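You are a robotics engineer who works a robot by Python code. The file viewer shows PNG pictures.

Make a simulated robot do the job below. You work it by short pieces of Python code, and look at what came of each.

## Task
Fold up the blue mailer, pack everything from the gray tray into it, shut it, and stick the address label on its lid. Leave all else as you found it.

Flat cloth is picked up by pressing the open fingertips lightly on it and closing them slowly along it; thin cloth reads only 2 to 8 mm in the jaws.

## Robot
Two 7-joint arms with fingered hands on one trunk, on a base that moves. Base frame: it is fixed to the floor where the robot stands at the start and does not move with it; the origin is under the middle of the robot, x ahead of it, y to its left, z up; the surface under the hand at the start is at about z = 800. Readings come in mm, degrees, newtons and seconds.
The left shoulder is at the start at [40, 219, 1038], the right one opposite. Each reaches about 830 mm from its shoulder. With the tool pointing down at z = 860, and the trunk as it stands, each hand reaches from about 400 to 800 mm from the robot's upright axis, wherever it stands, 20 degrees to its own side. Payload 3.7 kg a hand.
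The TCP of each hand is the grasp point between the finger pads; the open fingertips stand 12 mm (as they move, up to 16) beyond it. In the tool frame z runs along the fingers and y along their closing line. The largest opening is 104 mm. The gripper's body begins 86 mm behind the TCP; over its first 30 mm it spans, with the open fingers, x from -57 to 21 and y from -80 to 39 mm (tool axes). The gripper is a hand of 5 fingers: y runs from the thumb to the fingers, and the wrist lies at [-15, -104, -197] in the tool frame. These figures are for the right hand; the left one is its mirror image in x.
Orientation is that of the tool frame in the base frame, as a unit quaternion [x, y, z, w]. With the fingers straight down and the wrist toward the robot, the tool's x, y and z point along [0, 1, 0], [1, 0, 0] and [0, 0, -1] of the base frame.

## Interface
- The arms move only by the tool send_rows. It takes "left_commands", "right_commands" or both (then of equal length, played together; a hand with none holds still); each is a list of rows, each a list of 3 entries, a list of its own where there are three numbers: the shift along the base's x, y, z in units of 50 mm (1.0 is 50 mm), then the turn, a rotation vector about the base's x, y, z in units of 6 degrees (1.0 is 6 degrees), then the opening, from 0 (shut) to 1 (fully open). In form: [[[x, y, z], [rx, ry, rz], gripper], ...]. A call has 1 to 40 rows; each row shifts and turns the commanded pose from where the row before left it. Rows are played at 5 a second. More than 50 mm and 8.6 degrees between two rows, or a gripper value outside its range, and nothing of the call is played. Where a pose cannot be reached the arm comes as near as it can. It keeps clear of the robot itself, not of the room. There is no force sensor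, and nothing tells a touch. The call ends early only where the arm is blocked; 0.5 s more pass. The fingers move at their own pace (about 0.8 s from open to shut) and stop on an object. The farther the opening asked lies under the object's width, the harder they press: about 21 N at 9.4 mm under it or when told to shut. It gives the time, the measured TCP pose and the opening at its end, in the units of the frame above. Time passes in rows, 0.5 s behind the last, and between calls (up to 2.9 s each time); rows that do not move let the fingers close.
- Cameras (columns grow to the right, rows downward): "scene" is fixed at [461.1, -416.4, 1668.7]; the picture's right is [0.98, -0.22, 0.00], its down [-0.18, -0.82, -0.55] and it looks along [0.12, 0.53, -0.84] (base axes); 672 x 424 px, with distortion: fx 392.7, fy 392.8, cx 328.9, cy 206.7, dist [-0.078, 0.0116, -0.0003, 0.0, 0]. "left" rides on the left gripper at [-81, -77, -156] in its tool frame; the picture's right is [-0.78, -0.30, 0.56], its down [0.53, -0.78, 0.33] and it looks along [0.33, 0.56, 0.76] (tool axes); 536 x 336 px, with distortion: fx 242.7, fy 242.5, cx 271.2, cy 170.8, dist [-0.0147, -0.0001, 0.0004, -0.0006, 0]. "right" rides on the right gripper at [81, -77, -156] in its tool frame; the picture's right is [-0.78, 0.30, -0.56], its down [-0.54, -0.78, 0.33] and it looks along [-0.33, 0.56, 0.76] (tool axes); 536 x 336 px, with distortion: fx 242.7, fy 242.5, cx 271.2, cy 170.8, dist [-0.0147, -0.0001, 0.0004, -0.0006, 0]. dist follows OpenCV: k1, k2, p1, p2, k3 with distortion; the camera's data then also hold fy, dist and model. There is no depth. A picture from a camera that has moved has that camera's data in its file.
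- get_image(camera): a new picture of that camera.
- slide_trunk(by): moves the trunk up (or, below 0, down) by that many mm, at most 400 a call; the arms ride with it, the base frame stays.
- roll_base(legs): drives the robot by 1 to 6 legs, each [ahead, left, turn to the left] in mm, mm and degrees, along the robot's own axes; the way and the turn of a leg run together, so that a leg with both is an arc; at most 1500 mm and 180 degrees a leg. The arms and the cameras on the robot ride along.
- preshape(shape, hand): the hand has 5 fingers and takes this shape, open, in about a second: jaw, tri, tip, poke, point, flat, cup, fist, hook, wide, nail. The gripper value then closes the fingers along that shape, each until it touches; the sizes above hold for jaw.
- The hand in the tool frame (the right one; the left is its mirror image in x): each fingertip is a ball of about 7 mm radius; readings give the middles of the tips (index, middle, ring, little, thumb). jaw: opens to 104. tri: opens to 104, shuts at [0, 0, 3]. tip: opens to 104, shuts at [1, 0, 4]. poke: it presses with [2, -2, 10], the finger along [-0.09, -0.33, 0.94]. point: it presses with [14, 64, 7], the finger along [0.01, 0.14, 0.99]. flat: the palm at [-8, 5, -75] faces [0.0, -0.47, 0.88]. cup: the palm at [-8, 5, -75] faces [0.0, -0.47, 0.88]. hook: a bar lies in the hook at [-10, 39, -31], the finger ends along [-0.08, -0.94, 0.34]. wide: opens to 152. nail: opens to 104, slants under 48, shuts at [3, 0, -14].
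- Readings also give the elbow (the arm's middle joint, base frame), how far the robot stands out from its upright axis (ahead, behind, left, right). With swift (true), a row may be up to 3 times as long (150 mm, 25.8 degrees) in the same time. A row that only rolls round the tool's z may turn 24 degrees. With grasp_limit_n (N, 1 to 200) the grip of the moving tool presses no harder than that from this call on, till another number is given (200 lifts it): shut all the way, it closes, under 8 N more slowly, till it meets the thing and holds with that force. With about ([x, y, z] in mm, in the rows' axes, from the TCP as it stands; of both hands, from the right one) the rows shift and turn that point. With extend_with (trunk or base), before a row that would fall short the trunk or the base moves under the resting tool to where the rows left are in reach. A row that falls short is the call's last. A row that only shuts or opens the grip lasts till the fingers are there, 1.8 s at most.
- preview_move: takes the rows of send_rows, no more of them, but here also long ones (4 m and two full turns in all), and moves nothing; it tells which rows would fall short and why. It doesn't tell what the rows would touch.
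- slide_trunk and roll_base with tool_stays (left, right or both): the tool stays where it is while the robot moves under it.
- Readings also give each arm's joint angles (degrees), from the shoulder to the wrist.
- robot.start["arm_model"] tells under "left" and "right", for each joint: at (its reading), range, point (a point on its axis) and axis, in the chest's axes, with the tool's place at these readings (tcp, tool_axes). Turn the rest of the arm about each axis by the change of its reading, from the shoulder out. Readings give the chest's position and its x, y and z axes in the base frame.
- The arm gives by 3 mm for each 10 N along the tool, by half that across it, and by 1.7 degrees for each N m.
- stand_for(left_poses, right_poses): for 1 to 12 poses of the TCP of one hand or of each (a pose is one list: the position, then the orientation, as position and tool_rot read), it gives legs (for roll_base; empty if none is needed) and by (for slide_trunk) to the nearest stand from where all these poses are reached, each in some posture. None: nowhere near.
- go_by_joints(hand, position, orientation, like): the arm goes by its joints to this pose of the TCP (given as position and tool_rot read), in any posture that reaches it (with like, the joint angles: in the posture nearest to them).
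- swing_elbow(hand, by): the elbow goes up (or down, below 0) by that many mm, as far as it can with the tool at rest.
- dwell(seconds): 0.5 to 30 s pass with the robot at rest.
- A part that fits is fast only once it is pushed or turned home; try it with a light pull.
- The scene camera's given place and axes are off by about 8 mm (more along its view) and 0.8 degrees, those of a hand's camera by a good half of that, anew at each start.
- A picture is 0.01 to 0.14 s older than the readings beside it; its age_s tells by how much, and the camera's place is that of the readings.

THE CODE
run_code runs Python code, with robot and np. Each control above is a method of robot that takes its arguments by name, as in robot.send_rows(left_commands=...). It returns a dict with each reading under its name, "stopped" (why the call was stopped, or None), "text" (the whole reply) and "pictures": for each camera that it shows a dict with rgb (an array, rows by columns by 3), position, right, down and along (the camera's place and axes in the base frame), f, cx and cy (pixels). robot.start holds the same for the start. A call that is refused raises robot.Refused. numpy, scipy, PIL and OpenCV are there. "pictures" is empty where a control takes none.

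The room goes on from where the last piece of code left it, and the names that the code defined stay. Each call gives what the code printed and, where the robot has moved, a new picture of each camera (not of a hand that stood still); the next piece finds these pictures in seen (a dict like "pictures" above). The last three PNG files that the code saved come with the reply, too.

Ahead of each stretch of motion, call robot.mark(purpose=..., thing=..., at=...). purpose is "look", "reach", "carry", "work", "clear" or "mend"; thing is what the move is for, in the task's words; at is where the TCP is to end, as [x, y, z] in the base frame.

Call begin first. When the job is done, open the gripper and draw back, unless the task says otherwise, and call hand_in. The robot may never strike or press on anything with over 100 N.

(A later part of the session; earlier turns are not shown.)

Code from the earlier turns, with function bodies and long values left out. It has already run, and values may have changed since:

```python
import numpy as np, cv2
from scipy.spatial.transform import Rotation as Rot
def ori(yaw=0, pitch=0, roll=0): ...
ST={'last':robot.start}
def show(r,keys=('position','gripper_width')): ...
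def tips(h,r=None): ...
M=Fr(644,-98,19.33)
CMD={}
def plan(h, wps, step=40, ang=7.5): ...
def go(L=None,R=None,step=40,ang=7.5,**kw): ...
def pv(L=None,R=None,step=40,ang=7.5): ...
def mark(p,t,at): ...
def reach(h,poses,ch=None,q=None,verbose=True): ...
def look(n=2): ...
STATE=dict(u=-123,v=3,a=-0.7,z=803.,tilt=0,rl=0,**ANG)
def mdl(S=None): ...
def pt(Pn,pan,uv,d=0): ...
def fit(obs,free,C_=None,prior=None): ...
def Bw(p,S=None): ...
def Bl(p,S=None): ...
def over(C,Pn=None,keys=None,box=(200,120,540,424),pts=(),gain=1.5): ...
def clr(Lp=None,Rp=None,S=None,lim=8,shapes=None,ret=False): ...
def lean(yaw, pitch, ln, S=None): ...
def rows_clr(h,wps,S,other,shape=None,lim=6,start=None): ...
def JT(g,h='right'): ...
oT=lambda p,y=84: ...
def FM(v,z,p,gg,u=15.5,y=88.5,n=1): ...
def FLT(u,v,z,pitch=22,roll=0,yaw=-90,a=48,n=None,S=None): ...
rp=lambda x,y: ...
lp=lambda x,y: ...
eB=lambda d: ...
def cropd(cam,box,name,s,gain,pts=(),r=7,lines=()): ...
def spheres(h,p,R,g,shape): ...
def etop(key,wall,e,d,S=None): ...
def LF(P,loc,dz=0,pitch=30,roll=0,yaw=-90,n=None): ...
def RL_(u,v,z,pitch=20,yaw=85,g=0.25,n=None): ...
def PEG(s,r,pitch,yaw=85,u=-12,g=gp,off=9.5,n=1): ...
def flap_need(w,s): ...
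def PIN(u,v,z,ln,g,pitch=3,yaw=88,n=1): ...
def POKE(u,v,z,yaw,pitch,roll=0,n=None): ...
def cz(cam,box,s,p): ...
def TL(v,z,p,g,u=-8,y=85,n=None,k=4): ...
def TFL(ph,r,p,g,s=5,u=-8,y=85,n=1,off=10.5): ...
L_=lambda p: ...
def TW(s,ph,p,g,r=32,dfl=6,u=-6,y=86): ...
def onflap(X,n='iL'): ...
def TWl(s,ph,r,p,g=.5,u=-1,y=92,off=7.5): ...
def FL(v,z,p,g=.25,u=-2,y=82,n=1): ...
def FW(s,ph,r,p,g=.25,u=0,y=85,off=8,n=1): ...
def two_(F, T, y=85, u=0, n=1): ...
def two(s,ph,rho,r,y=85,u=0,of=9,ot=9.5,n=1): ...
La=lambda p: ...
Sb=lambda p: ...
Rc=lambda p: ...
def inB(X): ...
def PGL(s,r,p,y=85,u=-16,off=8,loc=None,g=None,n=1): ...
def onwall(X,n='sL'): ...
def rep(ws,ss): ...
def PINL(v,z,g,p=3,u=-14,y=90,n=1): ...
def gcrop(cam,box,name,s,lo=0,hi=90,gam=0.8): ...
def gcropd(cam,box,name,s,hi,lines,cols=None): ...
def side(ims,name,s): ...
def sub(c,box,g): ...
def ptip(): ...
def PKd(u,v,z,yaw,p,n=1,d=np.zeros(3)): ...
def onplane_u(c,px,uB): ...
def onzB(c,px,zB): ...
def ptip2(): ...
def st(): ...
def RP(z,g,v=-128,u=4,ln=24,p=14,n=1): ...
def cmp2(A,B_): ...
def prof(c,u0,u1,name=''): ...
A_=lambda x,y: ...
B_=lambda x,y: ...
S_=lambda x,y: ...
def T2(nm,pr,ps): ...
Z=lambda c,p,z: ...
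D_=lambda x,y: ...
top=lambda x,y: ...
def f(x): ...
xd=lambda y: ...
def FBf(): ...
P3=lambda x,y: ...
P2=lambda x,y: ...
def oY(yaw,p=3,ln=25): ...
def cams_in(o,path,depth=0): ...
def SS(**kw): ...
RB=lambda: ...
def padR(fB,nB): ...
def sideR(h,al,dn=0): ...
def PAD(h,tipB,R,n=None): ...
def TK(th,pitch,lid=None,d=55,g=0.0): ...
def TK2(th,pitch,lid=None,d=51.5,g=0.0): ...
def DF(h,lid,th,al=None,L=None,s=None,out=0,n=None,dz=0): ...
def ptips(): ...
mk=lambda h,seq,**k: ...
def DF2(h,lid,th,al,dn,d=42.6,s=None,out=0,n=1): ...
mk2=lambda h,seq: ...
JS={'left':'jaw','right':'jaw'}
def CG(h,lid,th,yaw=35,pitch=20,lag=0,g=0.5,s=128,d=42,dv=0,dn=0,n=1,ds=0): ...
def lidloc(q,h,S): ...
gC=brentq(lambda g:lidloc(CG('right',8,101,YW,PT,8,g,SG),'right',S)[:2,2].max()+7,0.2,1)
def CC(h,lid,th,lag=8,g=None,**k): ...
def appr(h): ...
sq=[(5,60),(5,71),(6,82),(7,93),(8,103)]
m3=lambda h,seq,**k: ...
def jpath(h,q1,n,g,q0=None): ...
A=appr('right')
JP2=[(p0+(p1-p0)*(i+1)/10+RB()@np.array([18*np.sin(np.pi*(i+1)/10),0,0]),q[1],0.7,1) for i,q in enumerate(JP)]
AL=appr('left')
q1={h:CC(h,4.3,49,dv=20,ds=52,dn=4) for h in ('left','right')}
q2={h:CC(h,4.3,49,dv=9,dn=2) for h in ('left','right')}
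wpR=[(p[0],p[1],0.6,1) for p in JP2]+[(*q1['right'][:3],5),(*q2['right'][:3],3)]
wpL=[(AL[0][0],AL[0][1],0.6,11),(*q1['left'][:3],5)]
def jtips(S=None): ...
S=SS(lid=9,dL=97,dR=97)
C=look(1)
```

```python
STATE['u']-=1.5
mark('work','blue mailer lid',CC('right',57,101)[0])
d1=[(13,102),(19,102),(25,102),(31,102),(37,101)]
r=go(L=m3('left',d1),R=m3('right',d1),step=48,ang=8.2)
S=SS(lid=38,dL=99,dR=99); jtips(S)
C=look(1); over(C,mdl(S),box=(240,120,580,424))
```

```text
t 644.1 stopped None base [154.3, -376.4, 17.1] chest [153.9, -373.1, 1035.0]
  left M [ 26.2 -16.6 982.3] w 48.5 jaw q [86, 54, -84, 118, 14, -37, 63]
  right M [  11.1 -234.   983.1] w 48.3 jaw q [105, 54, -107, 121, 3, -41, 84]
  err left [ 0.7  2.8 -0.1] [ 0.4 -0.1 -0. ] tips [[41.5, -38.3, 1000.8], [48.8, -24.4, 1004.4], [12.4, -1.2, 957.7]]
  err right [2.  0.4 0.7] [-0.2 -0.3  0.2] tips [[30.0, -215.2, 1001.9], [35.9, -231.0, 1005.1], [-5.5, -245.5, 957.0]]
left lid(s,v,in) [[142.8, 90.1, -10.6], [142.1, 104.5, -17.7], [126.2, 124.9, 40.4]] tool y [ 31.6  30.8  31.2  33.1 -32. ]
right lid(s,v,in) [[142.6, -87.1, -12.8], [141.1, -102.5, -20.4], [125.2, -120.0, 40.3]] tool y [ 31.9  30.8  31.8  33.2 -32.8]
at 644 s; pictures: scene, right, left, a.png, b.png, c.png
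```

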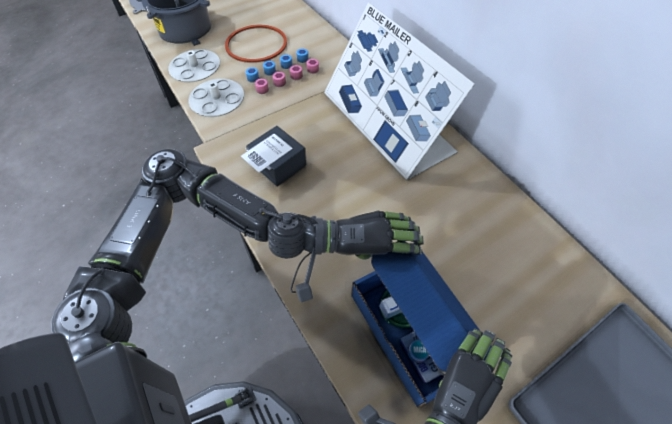

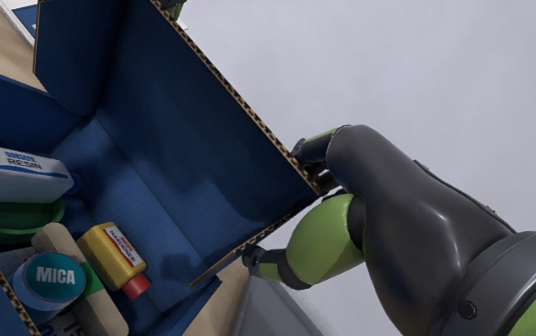

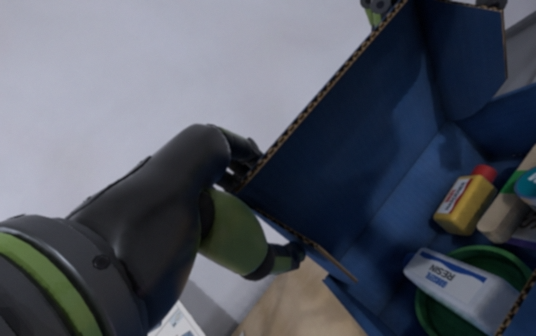

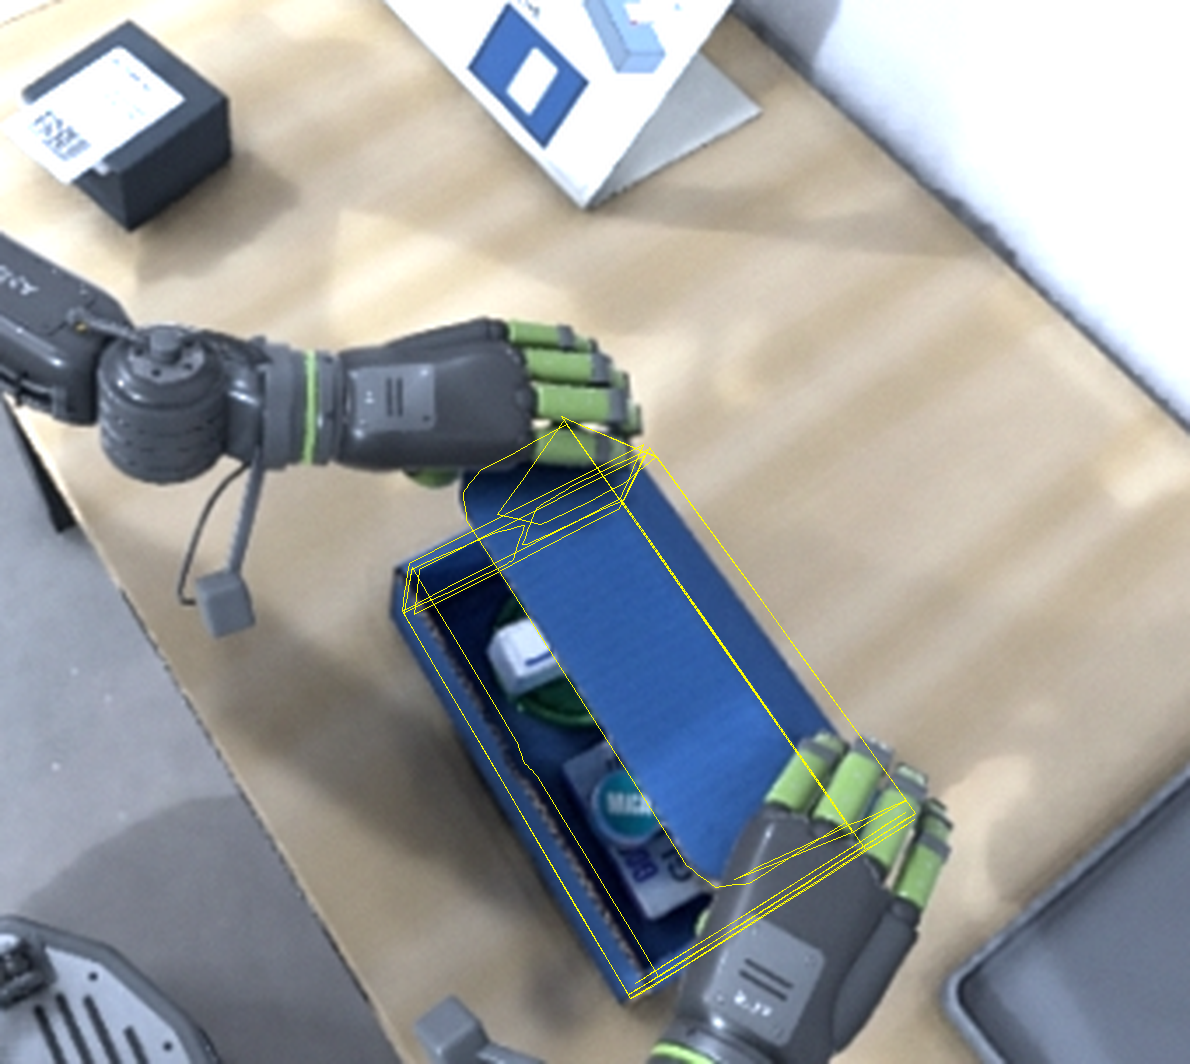

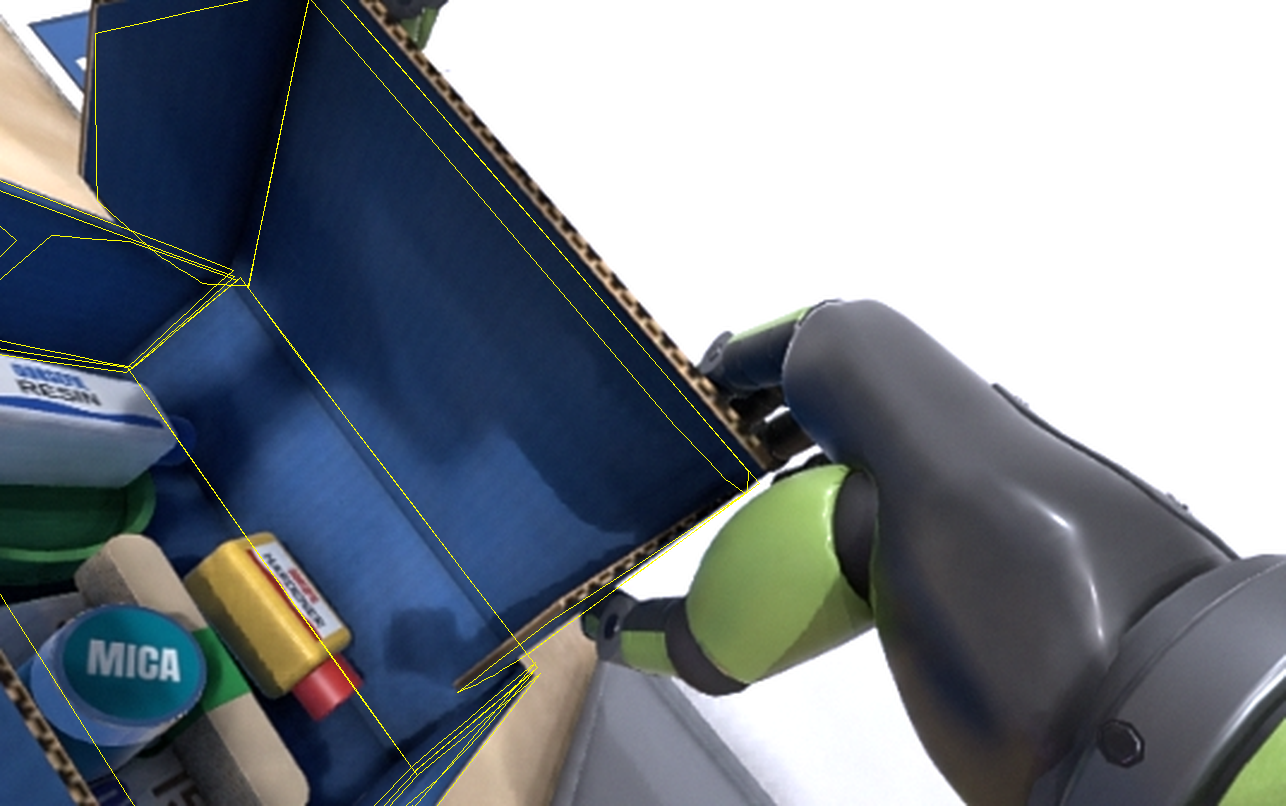

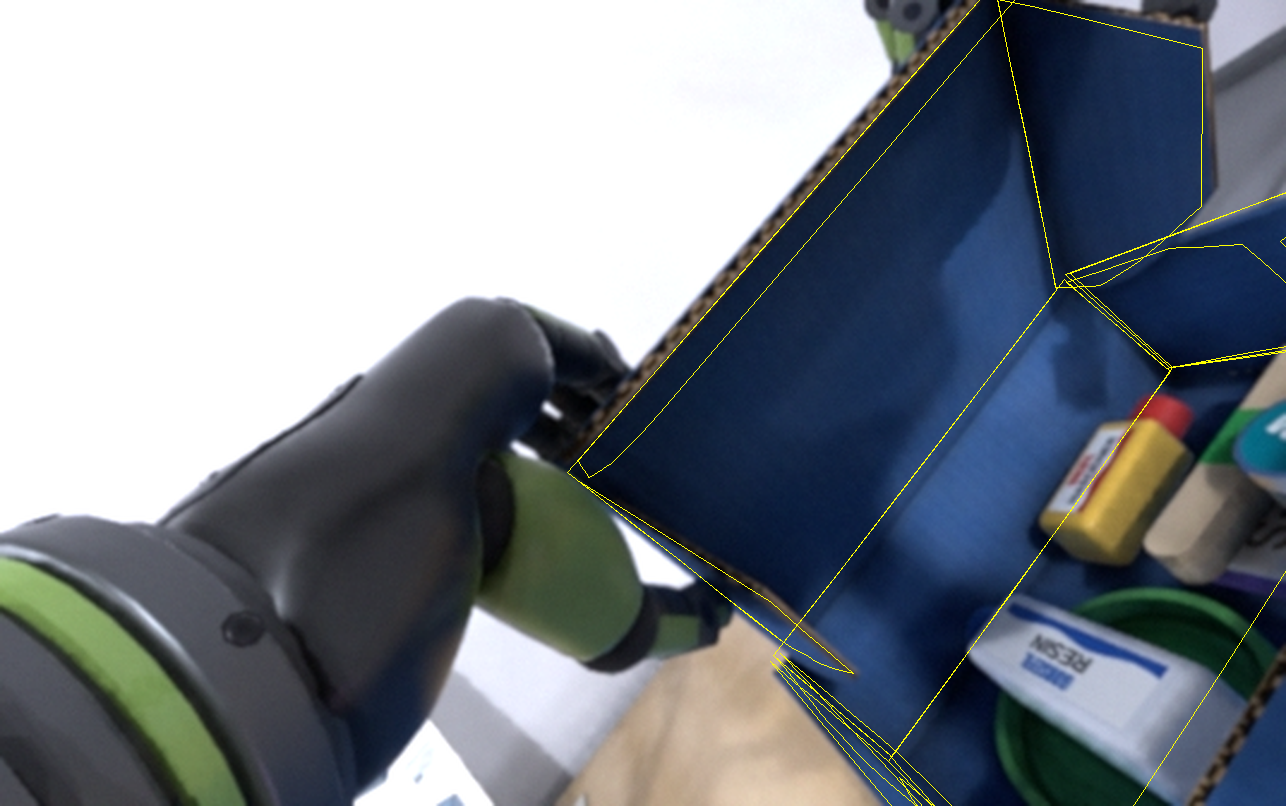

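```python
STATE.update(lid=35,dL=99,dR=101)
fit([('scene','base',(-85.5,-131.5),(624,1001)),('scene','sL',(-85.5,210),(397,568)),('scene','base',(-85.5,131.5),(393,614)),('scene','lid',((163,121),(163,-121)),(740,600)),('scene','tuck',((403,96),(403,-96)),(580,700)),
     ('right','dL',(236,189.6),(80,170)),('right','dR',(236,-189.6),(457,683)),('right','tuck',((403,96),(403,-96)),(560,207)),('left','dR',(236,-189.6),(1216,183)),('left','dR',(300,-189.6),(1207,24)),('left','dL',(236,189.6),(858,678)),('left','f',((-163,129),(-163,11)),(1243,727)),('right','f',((-163,-129),(-163,-11)),(45,730))],['u','v','a','lid','tuck','dL','dR'])
a=STATE['a']
d2=[(42,101),(49,100),(56,99)]
r=go(L=m3('left',d2),R=m3('right',d2),step=48,ang=8.2)
S=SS(lid=57,dL=97,dR=97); jtips(S)
C=look(1); over(C,mdl(S),box=(240,120,580,424))
```

```text
{'u': 12.3, 'v': -124.0, 'a': -3.4, 'lid': 35.8, 'tuck': 56.5, 'dL': 100.6, 'dR': 95.9} res [1.  1.3 1.8 1.1 0.5 4.6 5.7 0.  3.7 0.4 0.9 0.5 2.1]
t 645.4 stopped None base [154.4, -376.4, 17.1] chest [154.3, -372.2, 1038.3]
  left M [-13.9  -9.  948. ] w 48.9 jaw q [58, 57, -74, 126, -37, -40, 80]
  right M [ -23.8 -233.7  947. ] w 48.2 jaw q [83, 57, -103, 127, -41, -52, 95]
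  err left [-0.8  4.   1.1] [ 0.4 -0.4  0.3] tips [[-4.8, -28.5, 970.4], [0.4, -15.9, 976.5], [-19.6, 6.0, 920.4]]
  err right [ 2.1 -2.5  0.1] [-0.1 -0.2 -0. ] tips [[-12.5, -214.0, 969.2], [-7.5, -230.0, 975.8], [-29.8, -247.3, 918.5]]
left lid(s,v,in) [[144.2, 94.3, -10.2], [144.2, 107.2, -17.7], [128.9, 127.8, 40.4]] tool y [ 30.4  30.8  31.2  33.1 -31.9]
right lid(s,v,in) [[140.8, -91.3, -11.0], [139.8, -107.0, -19.9], [123.9, -125.6, 39.1]] tool y [ 30.8  30.8  31.8  33.2 -32. ]
at 645 s; pictures: scene, right, left, a.png, b.png, c.png
```

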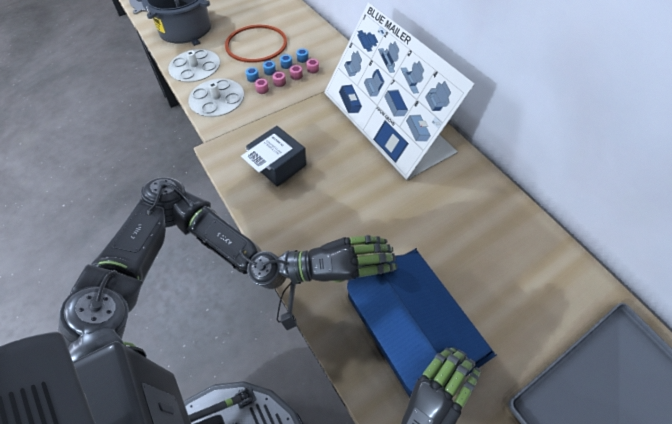

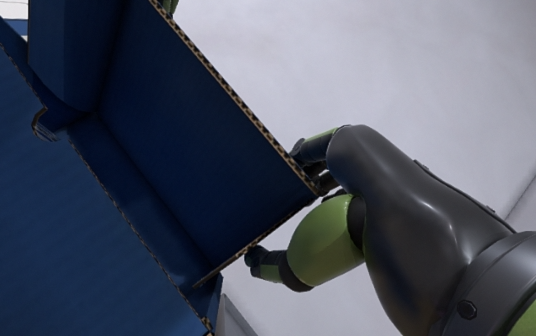

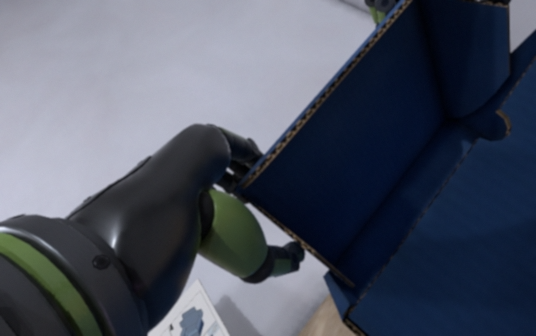

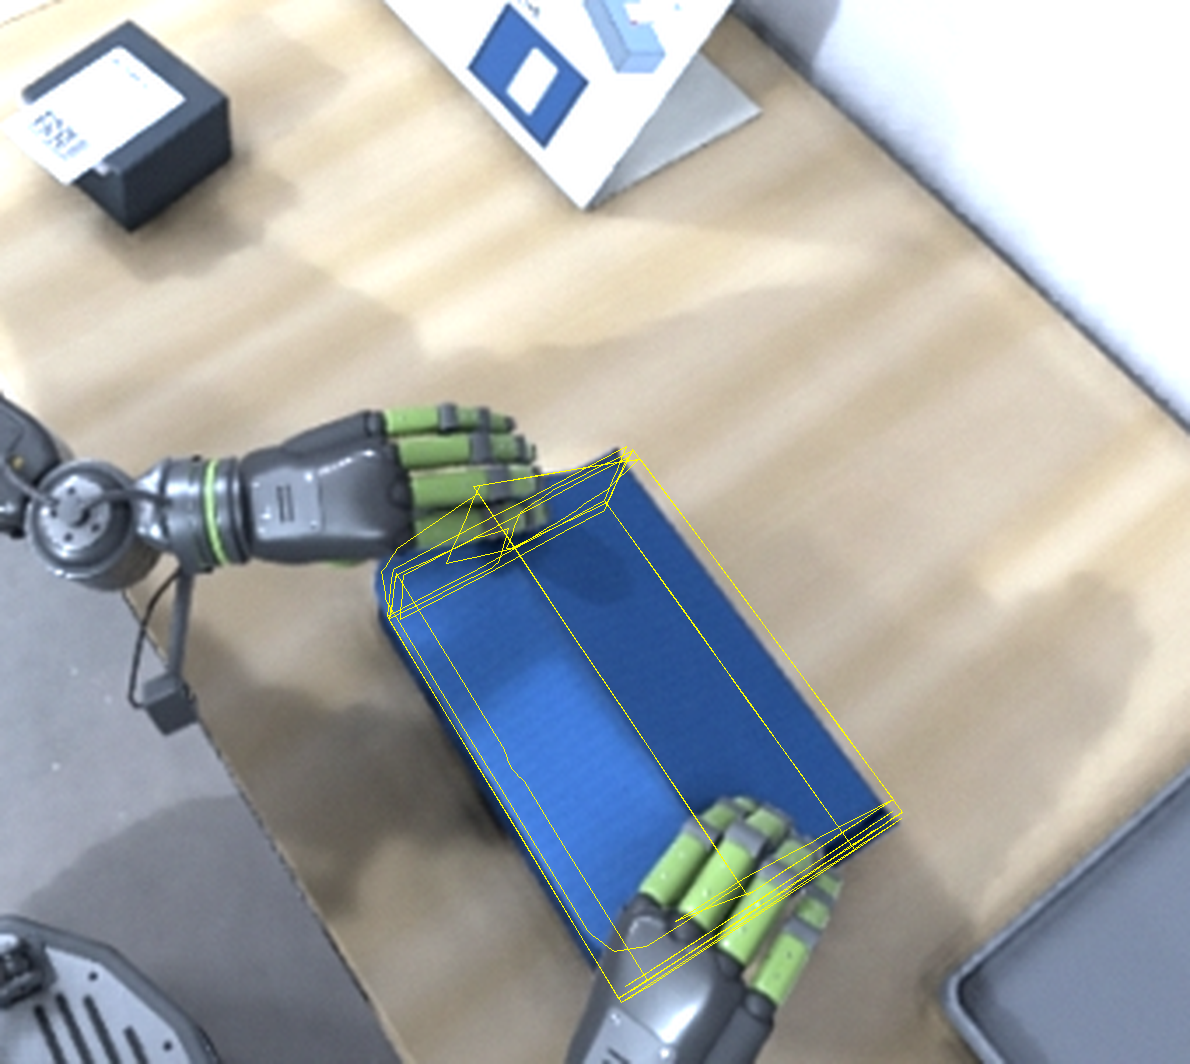

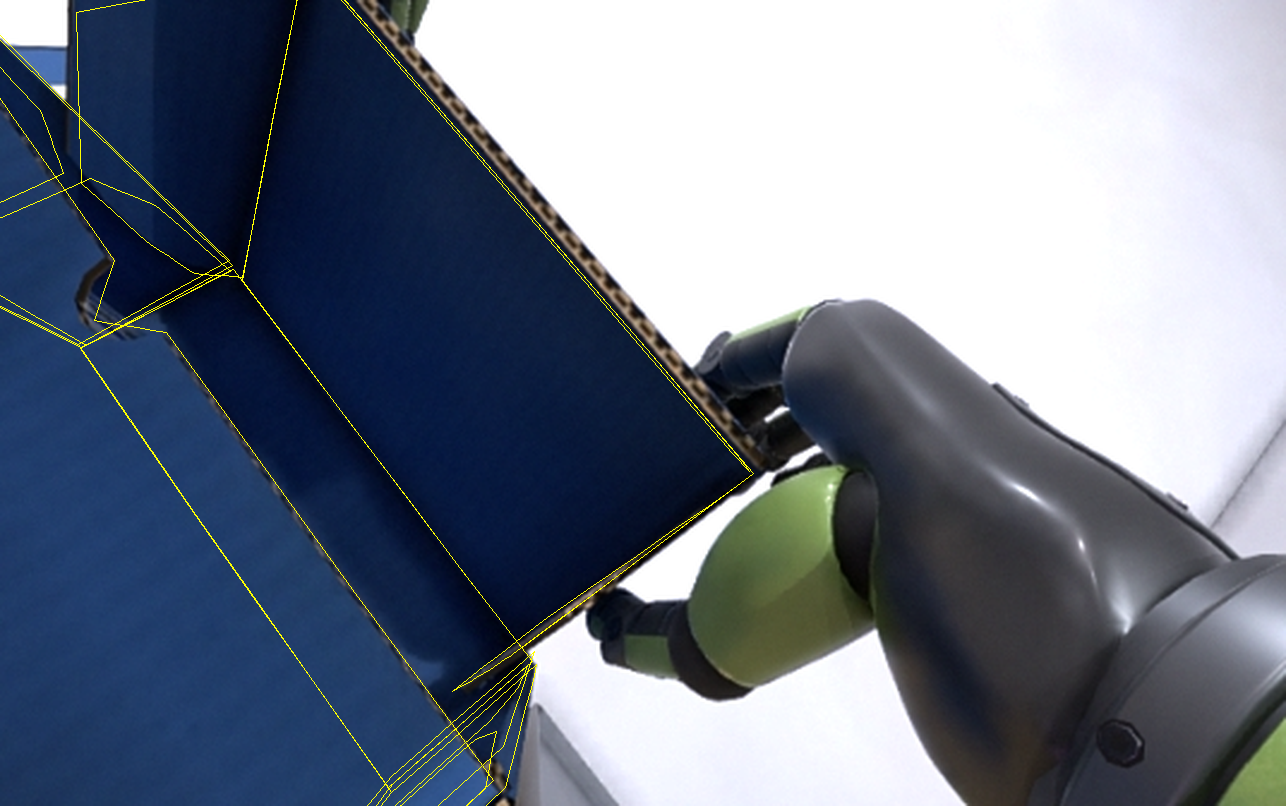

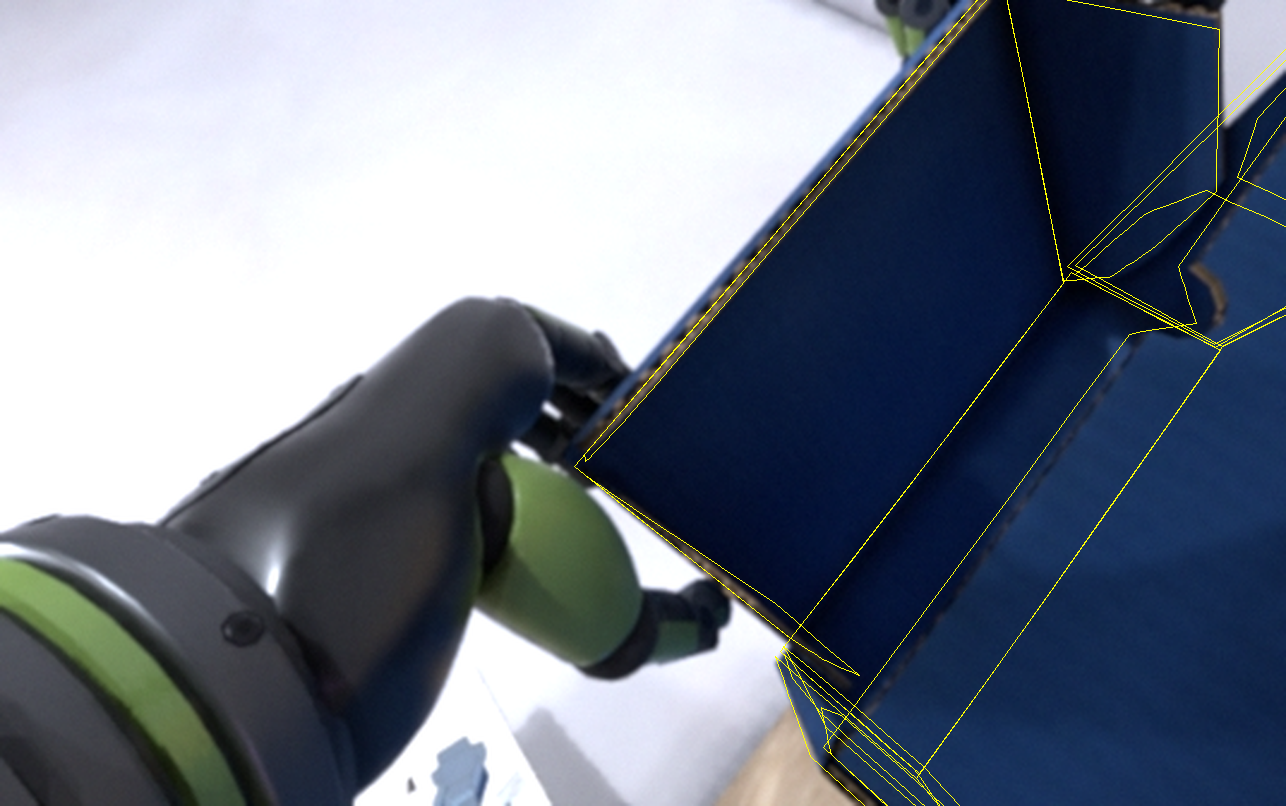

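```python
STATE.update(lid=55,dL=96,dR=96,u=7)
fit([('scene','sR',(85.5,-210),(897,823)),('scene','sL',(85.5,210),(621,453)),('scene','lid',((163,121),(163,-121)),(750,633)),('scene','tuck',((403,96),(403,-96)),(480,790)),('scene','tuck',((330,116),(330,-116)),(610,690)),
     ('right','dL',((236,189.6),(300,189.6)),(67,50)),('right','dR',(236,-189.6),(468,687)),('right','tuck',((403,96),(403,-96)),(560,220)),('right','f',((-163,-129),(-163,-11)),(300,523)),('right','f',(-163,11),(109,259)),('right','f',(-163,-129),(500,772)),
     ('left','dR',((236,-189.6),(300,-189.6)),(1224,60)),('left','tuck',((403,96),(403,-96)),(780,232)),('left','f',((-163,129),(-163,11)),(1000,540)),('left','f',(-163,-11),(1196,264)),('left','f',(-163,129),(828,765))],['u','v','a','lid','tuck','dL','dR'])
a=STATE['a']; over(C,box=(240,120,580,424))
```

```text
{'u': 9.0, 'v': -124.2, 'a': -3.1, 'lid': 55.8, 'tuck': 57.3, 'dL': 91.5, 'dR': 94.0} res [0.8 1.2 3.1 4.9 0.2 0.  5.4 1.8 0.2 2.  7.2 0.8 5.1 6.3 4.3 7. ]
at 645 s; pictures: a.png, b.png, c.png
```

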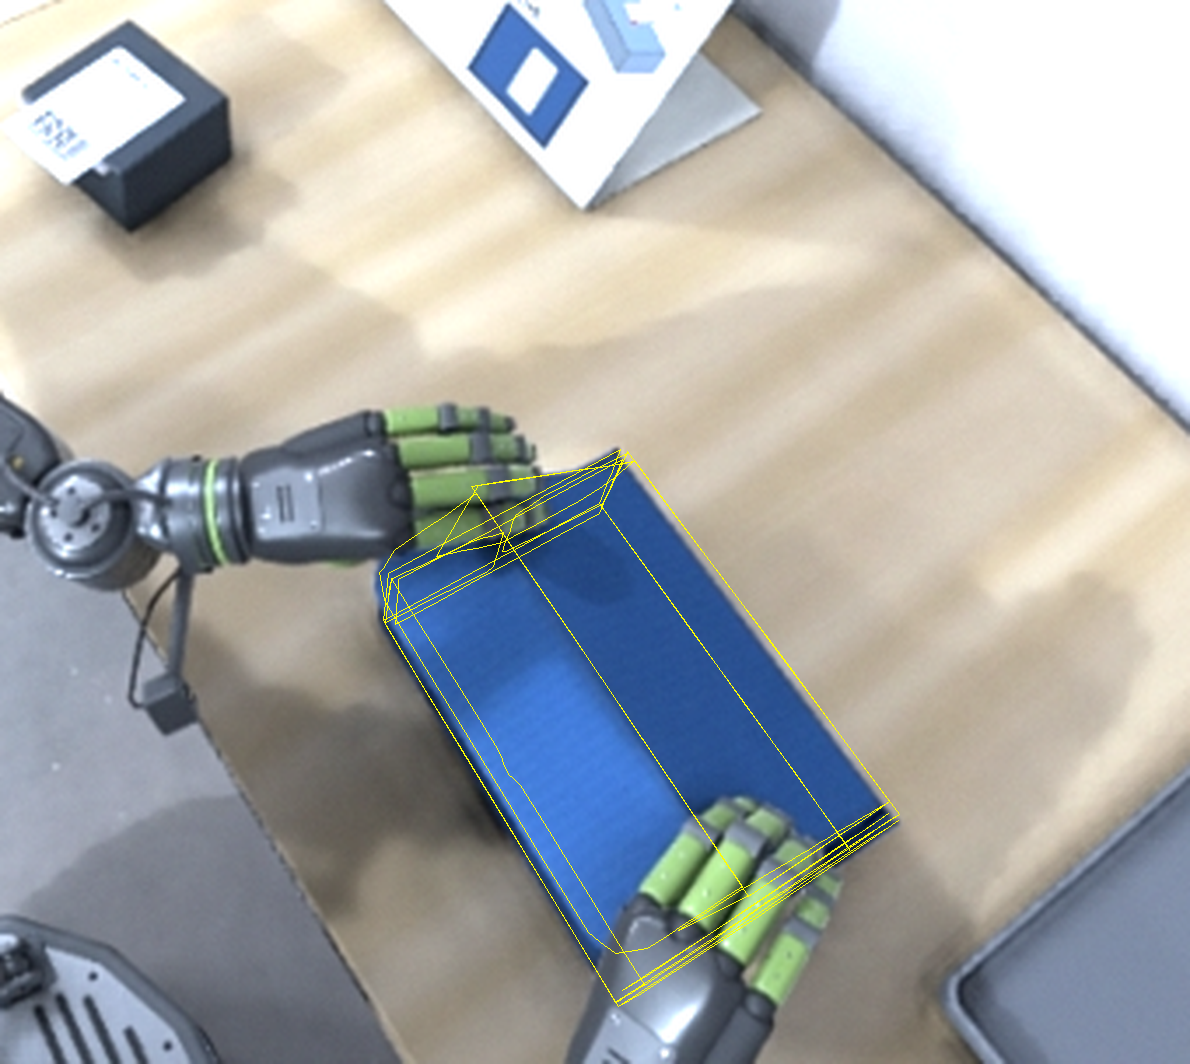

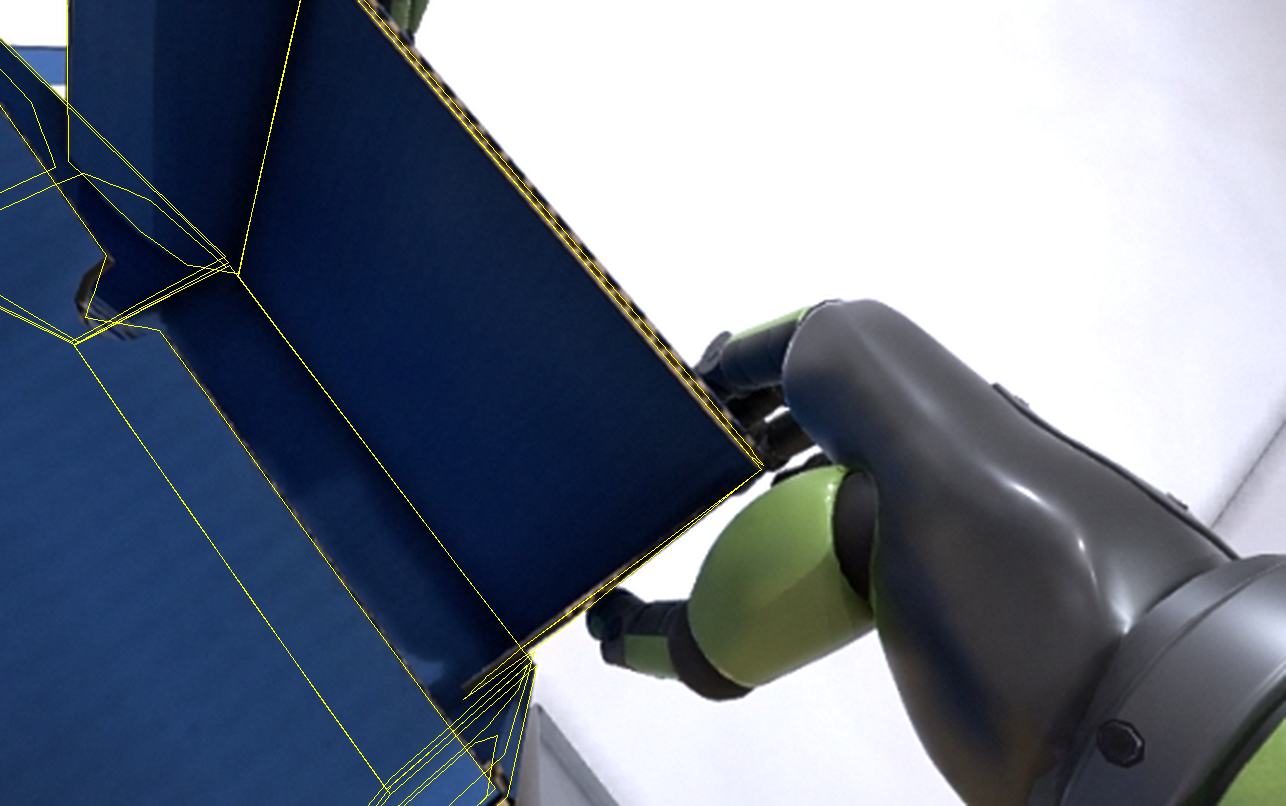

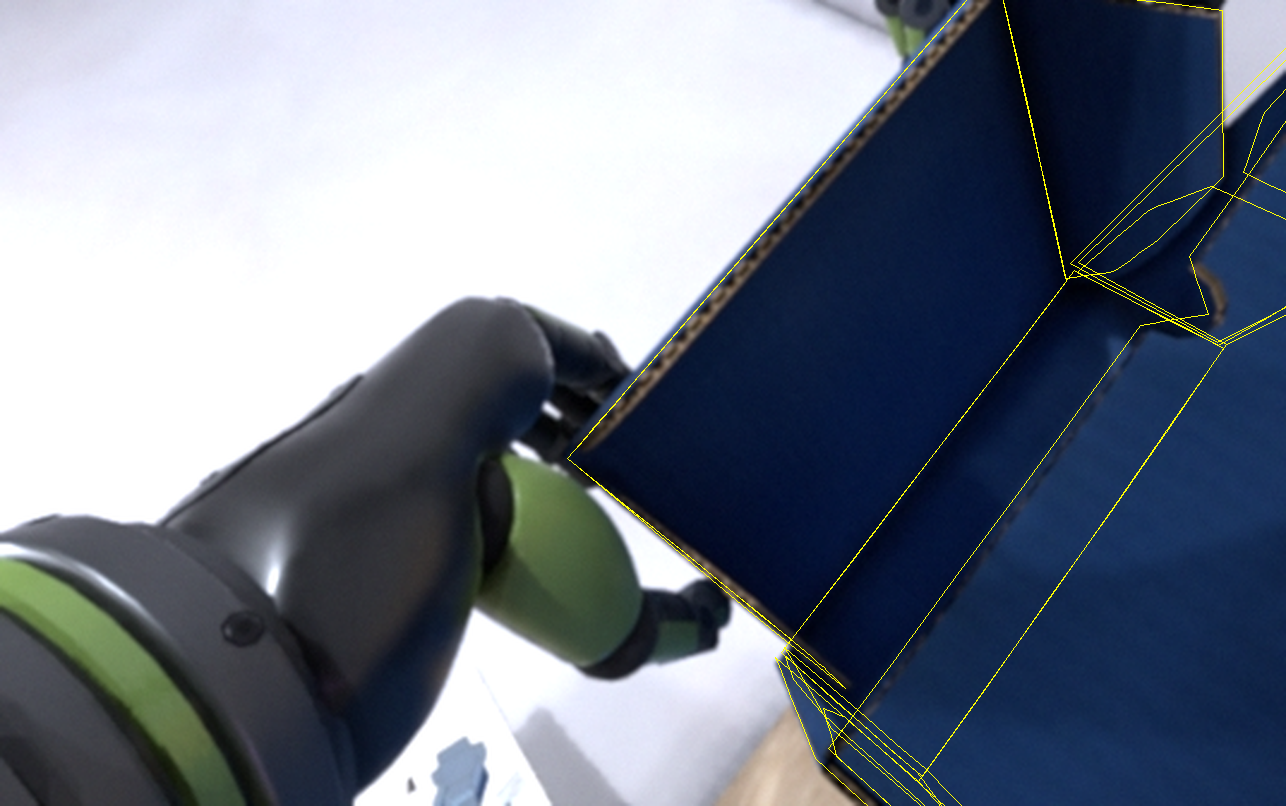

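```python
STATE.update(b=89.5,lid=53.3)
VP=-10
def TP(lid,th,pitch=16,d=42,off=9.0,g=None,v=None,n=1,yaw=0,sh=(0,0,0)):
    g=gC if g is None else g; v=VP if v is None else v
    Pn=mdl(SS(lid=lid,tuck=th)); R=ori(STATE['a']+yaw,pitch)
    T=pt(Pn,'tuck',(330+d,v),-off)+RB()@np.array(sh)
    return (T-R@JT(g,'right')[4],R,g,n)
for lid,th,pi in ((53.3,58,12),(53.3,75,13),(54,92,14),(55,110,15),(62,110,21),(70,110,28)):
    q=TP(lid,th,pi); S=SS(lid=lid,tuck=th)
    print(lid,th,pi,lidloc(q,'right',S)[[0,1,4]].round(0).tolist(),'thumbB',Bl(q[0]+q[1]@JT(gC)[4]).round(0)); clr(None,q,S,10,JS)
pR=CMD['right'][0]; RR=CMD['right'][1]
from scipy.spatial.transform import Slerp
qa=TP(53.3,58,12,off=28)
sl=Slerp([0,1],Rot.from_matrix([RR,qa[1]]))
wpR=[(pR+RB()@[0,-12,3],RR,gC,1),(pR+RB()@[-4,-32,22],sl(0.12).as_matrix(),gC),(pR+RB()@[-20,-42,62],sl(0.5).as_matrix(),gC),(qa[0]+RB()@[0,-70,12],sl(0.85).as_matrix(),gC),qa[:3]]
rows_clr('right',wpR,STATE,CMD['left'],lim=14)
pv(R=wpR+[TP(53.3,58,12),TP(53.3,75,13),TP(54,92,14),TP(55,110,15),TP(62,110,21),TP(70,110,28)],step=48,ang=8.2)
def BK(yaw,pitch,v=None,z=60,du=0,g=0.0):
    v=VP if v is None else v
    R=ori(STATE['a']+yaw,pitch); T=Bw([87.5+7.2+du,v,z]); return (T-R@JT(g,'left')[0],R,g)
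for yaw,pi in ((-70,0),(-80,0),(-80,10),(-88,10),(-88,20)):
    print(yaw,pi,end=' '); clr(BK(yaw,pi),TP(53.3,58,12),STATE,25,JS); _=reach('left',[BK(yaw,pi)[:2]],q=[100,35,-80,70,100,-50,0])
```

```text
53.3 58 12 [[155.0, -4.0, -16.0], [155.0, -21.0, -16.0], [197.0, -10.0, 31.0]] thumbB [-89. -10. 170.]
LR 79 index/index | r:lid index5,middle5,ring9 | r:tuck thumb-2
53.3 75 13 [[146.0, -4.0, -9.0], [145.0, -21.0, -9.0], [187.0, -10.0, 38.0]] thumbB [-86. -10. 158.]
LR 79 index/index | r:lid index-1,middle-1,ring2 | r:tuck thumb-2
54 92 14 [[134.0, -4.0, -5.0], [134.0, -21.0, -5.0], [175.0, -10.0, 42.0]] thumbB [-79. -10. 146.]
LR 79 index/index | r:lid index-5,middle-5,ring-2,little7 | r:tuck thumb-2
55 110 15 [[120.0, -4.0, -5.0], [120.0, -21.0, -5.0], [161.0, -10.0, 43.0]] thumbB [-70. -10. 135.]
LR 68 palm/cam | r:lid index-5,middle-6,ring-2,little7 | r:tuck thumb-2
62 110 21 [[120.0, -4.0, -5.0], [119.0, -21.0, -4.0], [161.0, -10.0, 43.0]] thumbB [-76. -10. 115.]
LR 62 palm/cam | r:lid index-6,middle-6,ring-3,little7 | r:tuck thumb-1
70 110 28 [[119.0, -4.0, -4.0], [118.0, -21.0, -3.0], [161.0, -10.0, 43.0]] thumbB [-80. -10.  93.]
LR 61 palm/cam | r:f thumb10 | r:lid index-7,middle-7,ring-4,little6 | r:tuck thumb-1
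0 r:lid indexP7,index0,middle9 | r:tuck indexP6,index2 | r:dR middle13,thumbP12,thumb6
1 r:lid index8 | r:tuck index11 | r:dR index13
2 
3 
4 
5 
6 
7 
8 
9 
10 
11 
16 every row is in reach
right fingertips at the last pose, as now bent (base frame): [[672.0, -222.0, 923.0], [677.0, -239.0, 923.0], [681.0, -256.0, 927.0], [681.0, -271.0, 938.0], [620.0, -244.0, 895.0]]
-70 0 LR 18 cam/indexP | l:b indexP14,index-2,middle14,thenar22,thumbP-1,thumb-4 | l:lid indexP12,index1,middle19,thenar13,thumbP-2,thumb-3 | r:lid index5,middle5,ring9,little18 | r:tuck index12,middle12,ring14,little20,thumbP18,thumb-2
left [107, -131, 866]  [91, -8, -66, 7, 98, -73, -59] ok 2 0 elb [-197, 44, 1052] wr [88, -26, 1063]
-80 0 LR 37 cam/indexP | l:b indexP13,index-2,middle15,thenar22,thumbP2,thumb-1 | l:lid indexP11,index0,middle18,thenar17,thumbP1,thumb1 | r:lid index5,middle5,ring9,little18 | r:tuck index12,middle12,ring14,little20,thumbP18,thumb-2
left [108, -132, 866]  [88, -3, -68, 19, 101, -77, -63] ERR 22 1 elb [-191, 74, 1038] wr [86, -22, 1059]
-80 10 LR 61 cam/index | l:b indexP14,index-2,middle15,thenar16,thumbP-1,thumb-1 | l:lid indexP12,index-0,middle18,thenar11,thumbP-1,thumb-1,cam23 | r:lid index5,middle5,ring9,little18 | r:tuck index12,middle12,ring14,little20,thumbP18,thumb-2
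left [108, -131, 865]  [86, 0, -61, 19, 104, -74, -68] ERR 12 0 elb [-189, 88, 1024] wr [93, 8, 1039]
-88 10 LR 77 cam/index | l:b indexP14,index-3,middle15,thenar17,thumbP2,thumb2 | l:lid indexP11,index-1,middle17,thenar14,thumbP3,thumb3 | r:lid index5,middle5,ring9,little18 | r:tuck index12,middle12,ring14,little20,thumbP18,thumb-2
left [109, -132, 865]  [88, -6, -61, 6, 107, -81, -81] ERR 26 1 elb [-193, 59, 1041] wr [96, 9, 1038]
-88 20 LR 100 cam/index | l:b indexP14,index-3,middle15,thenar10,thumbP1,thumb1 | l:lid indexP11,index-1,middle16,thenar8,thumbP2,thumb3,cam14 | l:dL cam17 | r:lid index5,middle5,ring9,little18 | r:tuck index12,middle12,ring14,little20,thumbP18,thumb-2
left [109, -131, 864]  [82, 2, -56, 19, 111, -78, -79] ERR 27 1 elb [-190, 101, 1008] wr [97, 36, 1012]
at 645 s; pictures: scene
```

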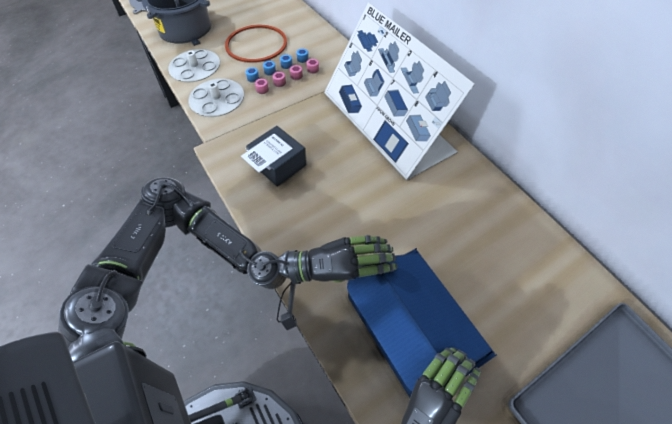

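```python
VP=0
for yaw,pi,ln in ((-72,0,3),(-78,5,4)):
    R_=lean(yaw,pi,ln); T=Bw([94.7,50,64]); q=(T-R_@JT(0,'left')[0],R_,0.0)
    clr(q,TP(55,110,20),SS(lid=55,tuck=110),25,JS); _=reach('left',[q[:2]],q=[100,35,-80,70,100,-50,0])
qa=TP(53.3,58,12,off=26)
sl=Slerp([0,1],Rot.from_matrix([RR,qa[1]]))
wpR=[(pR+RB()@[0,-12,2],RR,gC,1),(pR+RB()@[-4,-32,22],sl(0.12).as_matrix(),gC),(pR+RB()@[-20,-42,62],sl(0.5).as_matrix(),gC),(qa[0]+RB()@[0,-75,12],sl(0.85).as_matrix(),gC),qa[:3],TP(53.3,60,13,n=2)]
wpL=[(CMD['left'][0]+RB()@[0,7,0],None,gC,1)]
mark('reach','blue mailer tuck flap',wpR[-1][0])
r=go(L=wpL,R=wpR,step=48,ang=8.2)
S=SS(tuck=60); jtips(S)
C=look(1); over(C,mdl(S),box=(240,120,580,424))
```

```text
LR 69 cam/palm | l:b indexP17,index-2,middle14,thumbP3,thumb-3 | l:lid indexP14,index-1,middle18,thenar16,thumbP1,thumb-3 | r:lid index-2,middle-2,ring1,little9 | r:tuck thenar23,thumbP15,thumb-2
left [110, -71, 871]  [87, 8, -68, 30, 99, -73, -55] ok 0 0 elb [-188, 131, 1031] wr [87, 34, 1067]
LR 84 palm/index | l:b indexP17,index-2,middle15,thenar23,thumbP2,thumb-2 | l:lid indexP14,index-2,middle17,thenar15,thumbP0,thumb-1 | r:lid index-2,middle-2,ring1,little9 | r:tuck thenar23,thumbP15,thumb-2
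left [111, -71, 870]  [86, 7, -64, 26, 102, -75, -66] ok 0 0 elb [-188, 129, 1026] wr [94, 52, 1056]
t 648.9 stopped None base [154.3, -376.4, 17.1] chest [154.3, -372.8, 1038.0]
  left M [-13.6  -1.8 948.3] w 46.9 jaw q [58, 58, -73, 126, -37, -39, 81]
  right M [ -50.6 -121.8  981. ] w 47.3 jaw q [113, 20, -93, 108, 62, -87, 90]
  err left [-0.9  4.2  1.4] [ 0.2 -0.2  0.3] tips [[-4.8, -22.8, 971.2], [0.8, -8.6, 976.8], [-19.0, 11.8, 920.8]]
  err right [-1.1 -0.7 -0.1] [-0.1 -0.1  0.2] tips [[-20.7, -117.2, 983.8], [-20.2, -135.2, 983.8], [-80.9, -120.4, 970.3]]
left lid(s,v,in) [[140.0, 100.5, -10.2], [139.5, 115.0, -17.5], [122.3, 134.3, 39.8]] tool y [ 31.5  30.8  31.2  33.1 -31.1]
right lid(s,v,in) [[156.2, 5.5, -13.6], [155.1, -12.5, -14.5], [195.9, -0.9, 33.4]] tool y [ 29.5  30.8  31.8  33.2 -32. ]
at 649 s; pictures: scene, right, left, a.png, b.png, c.png
```

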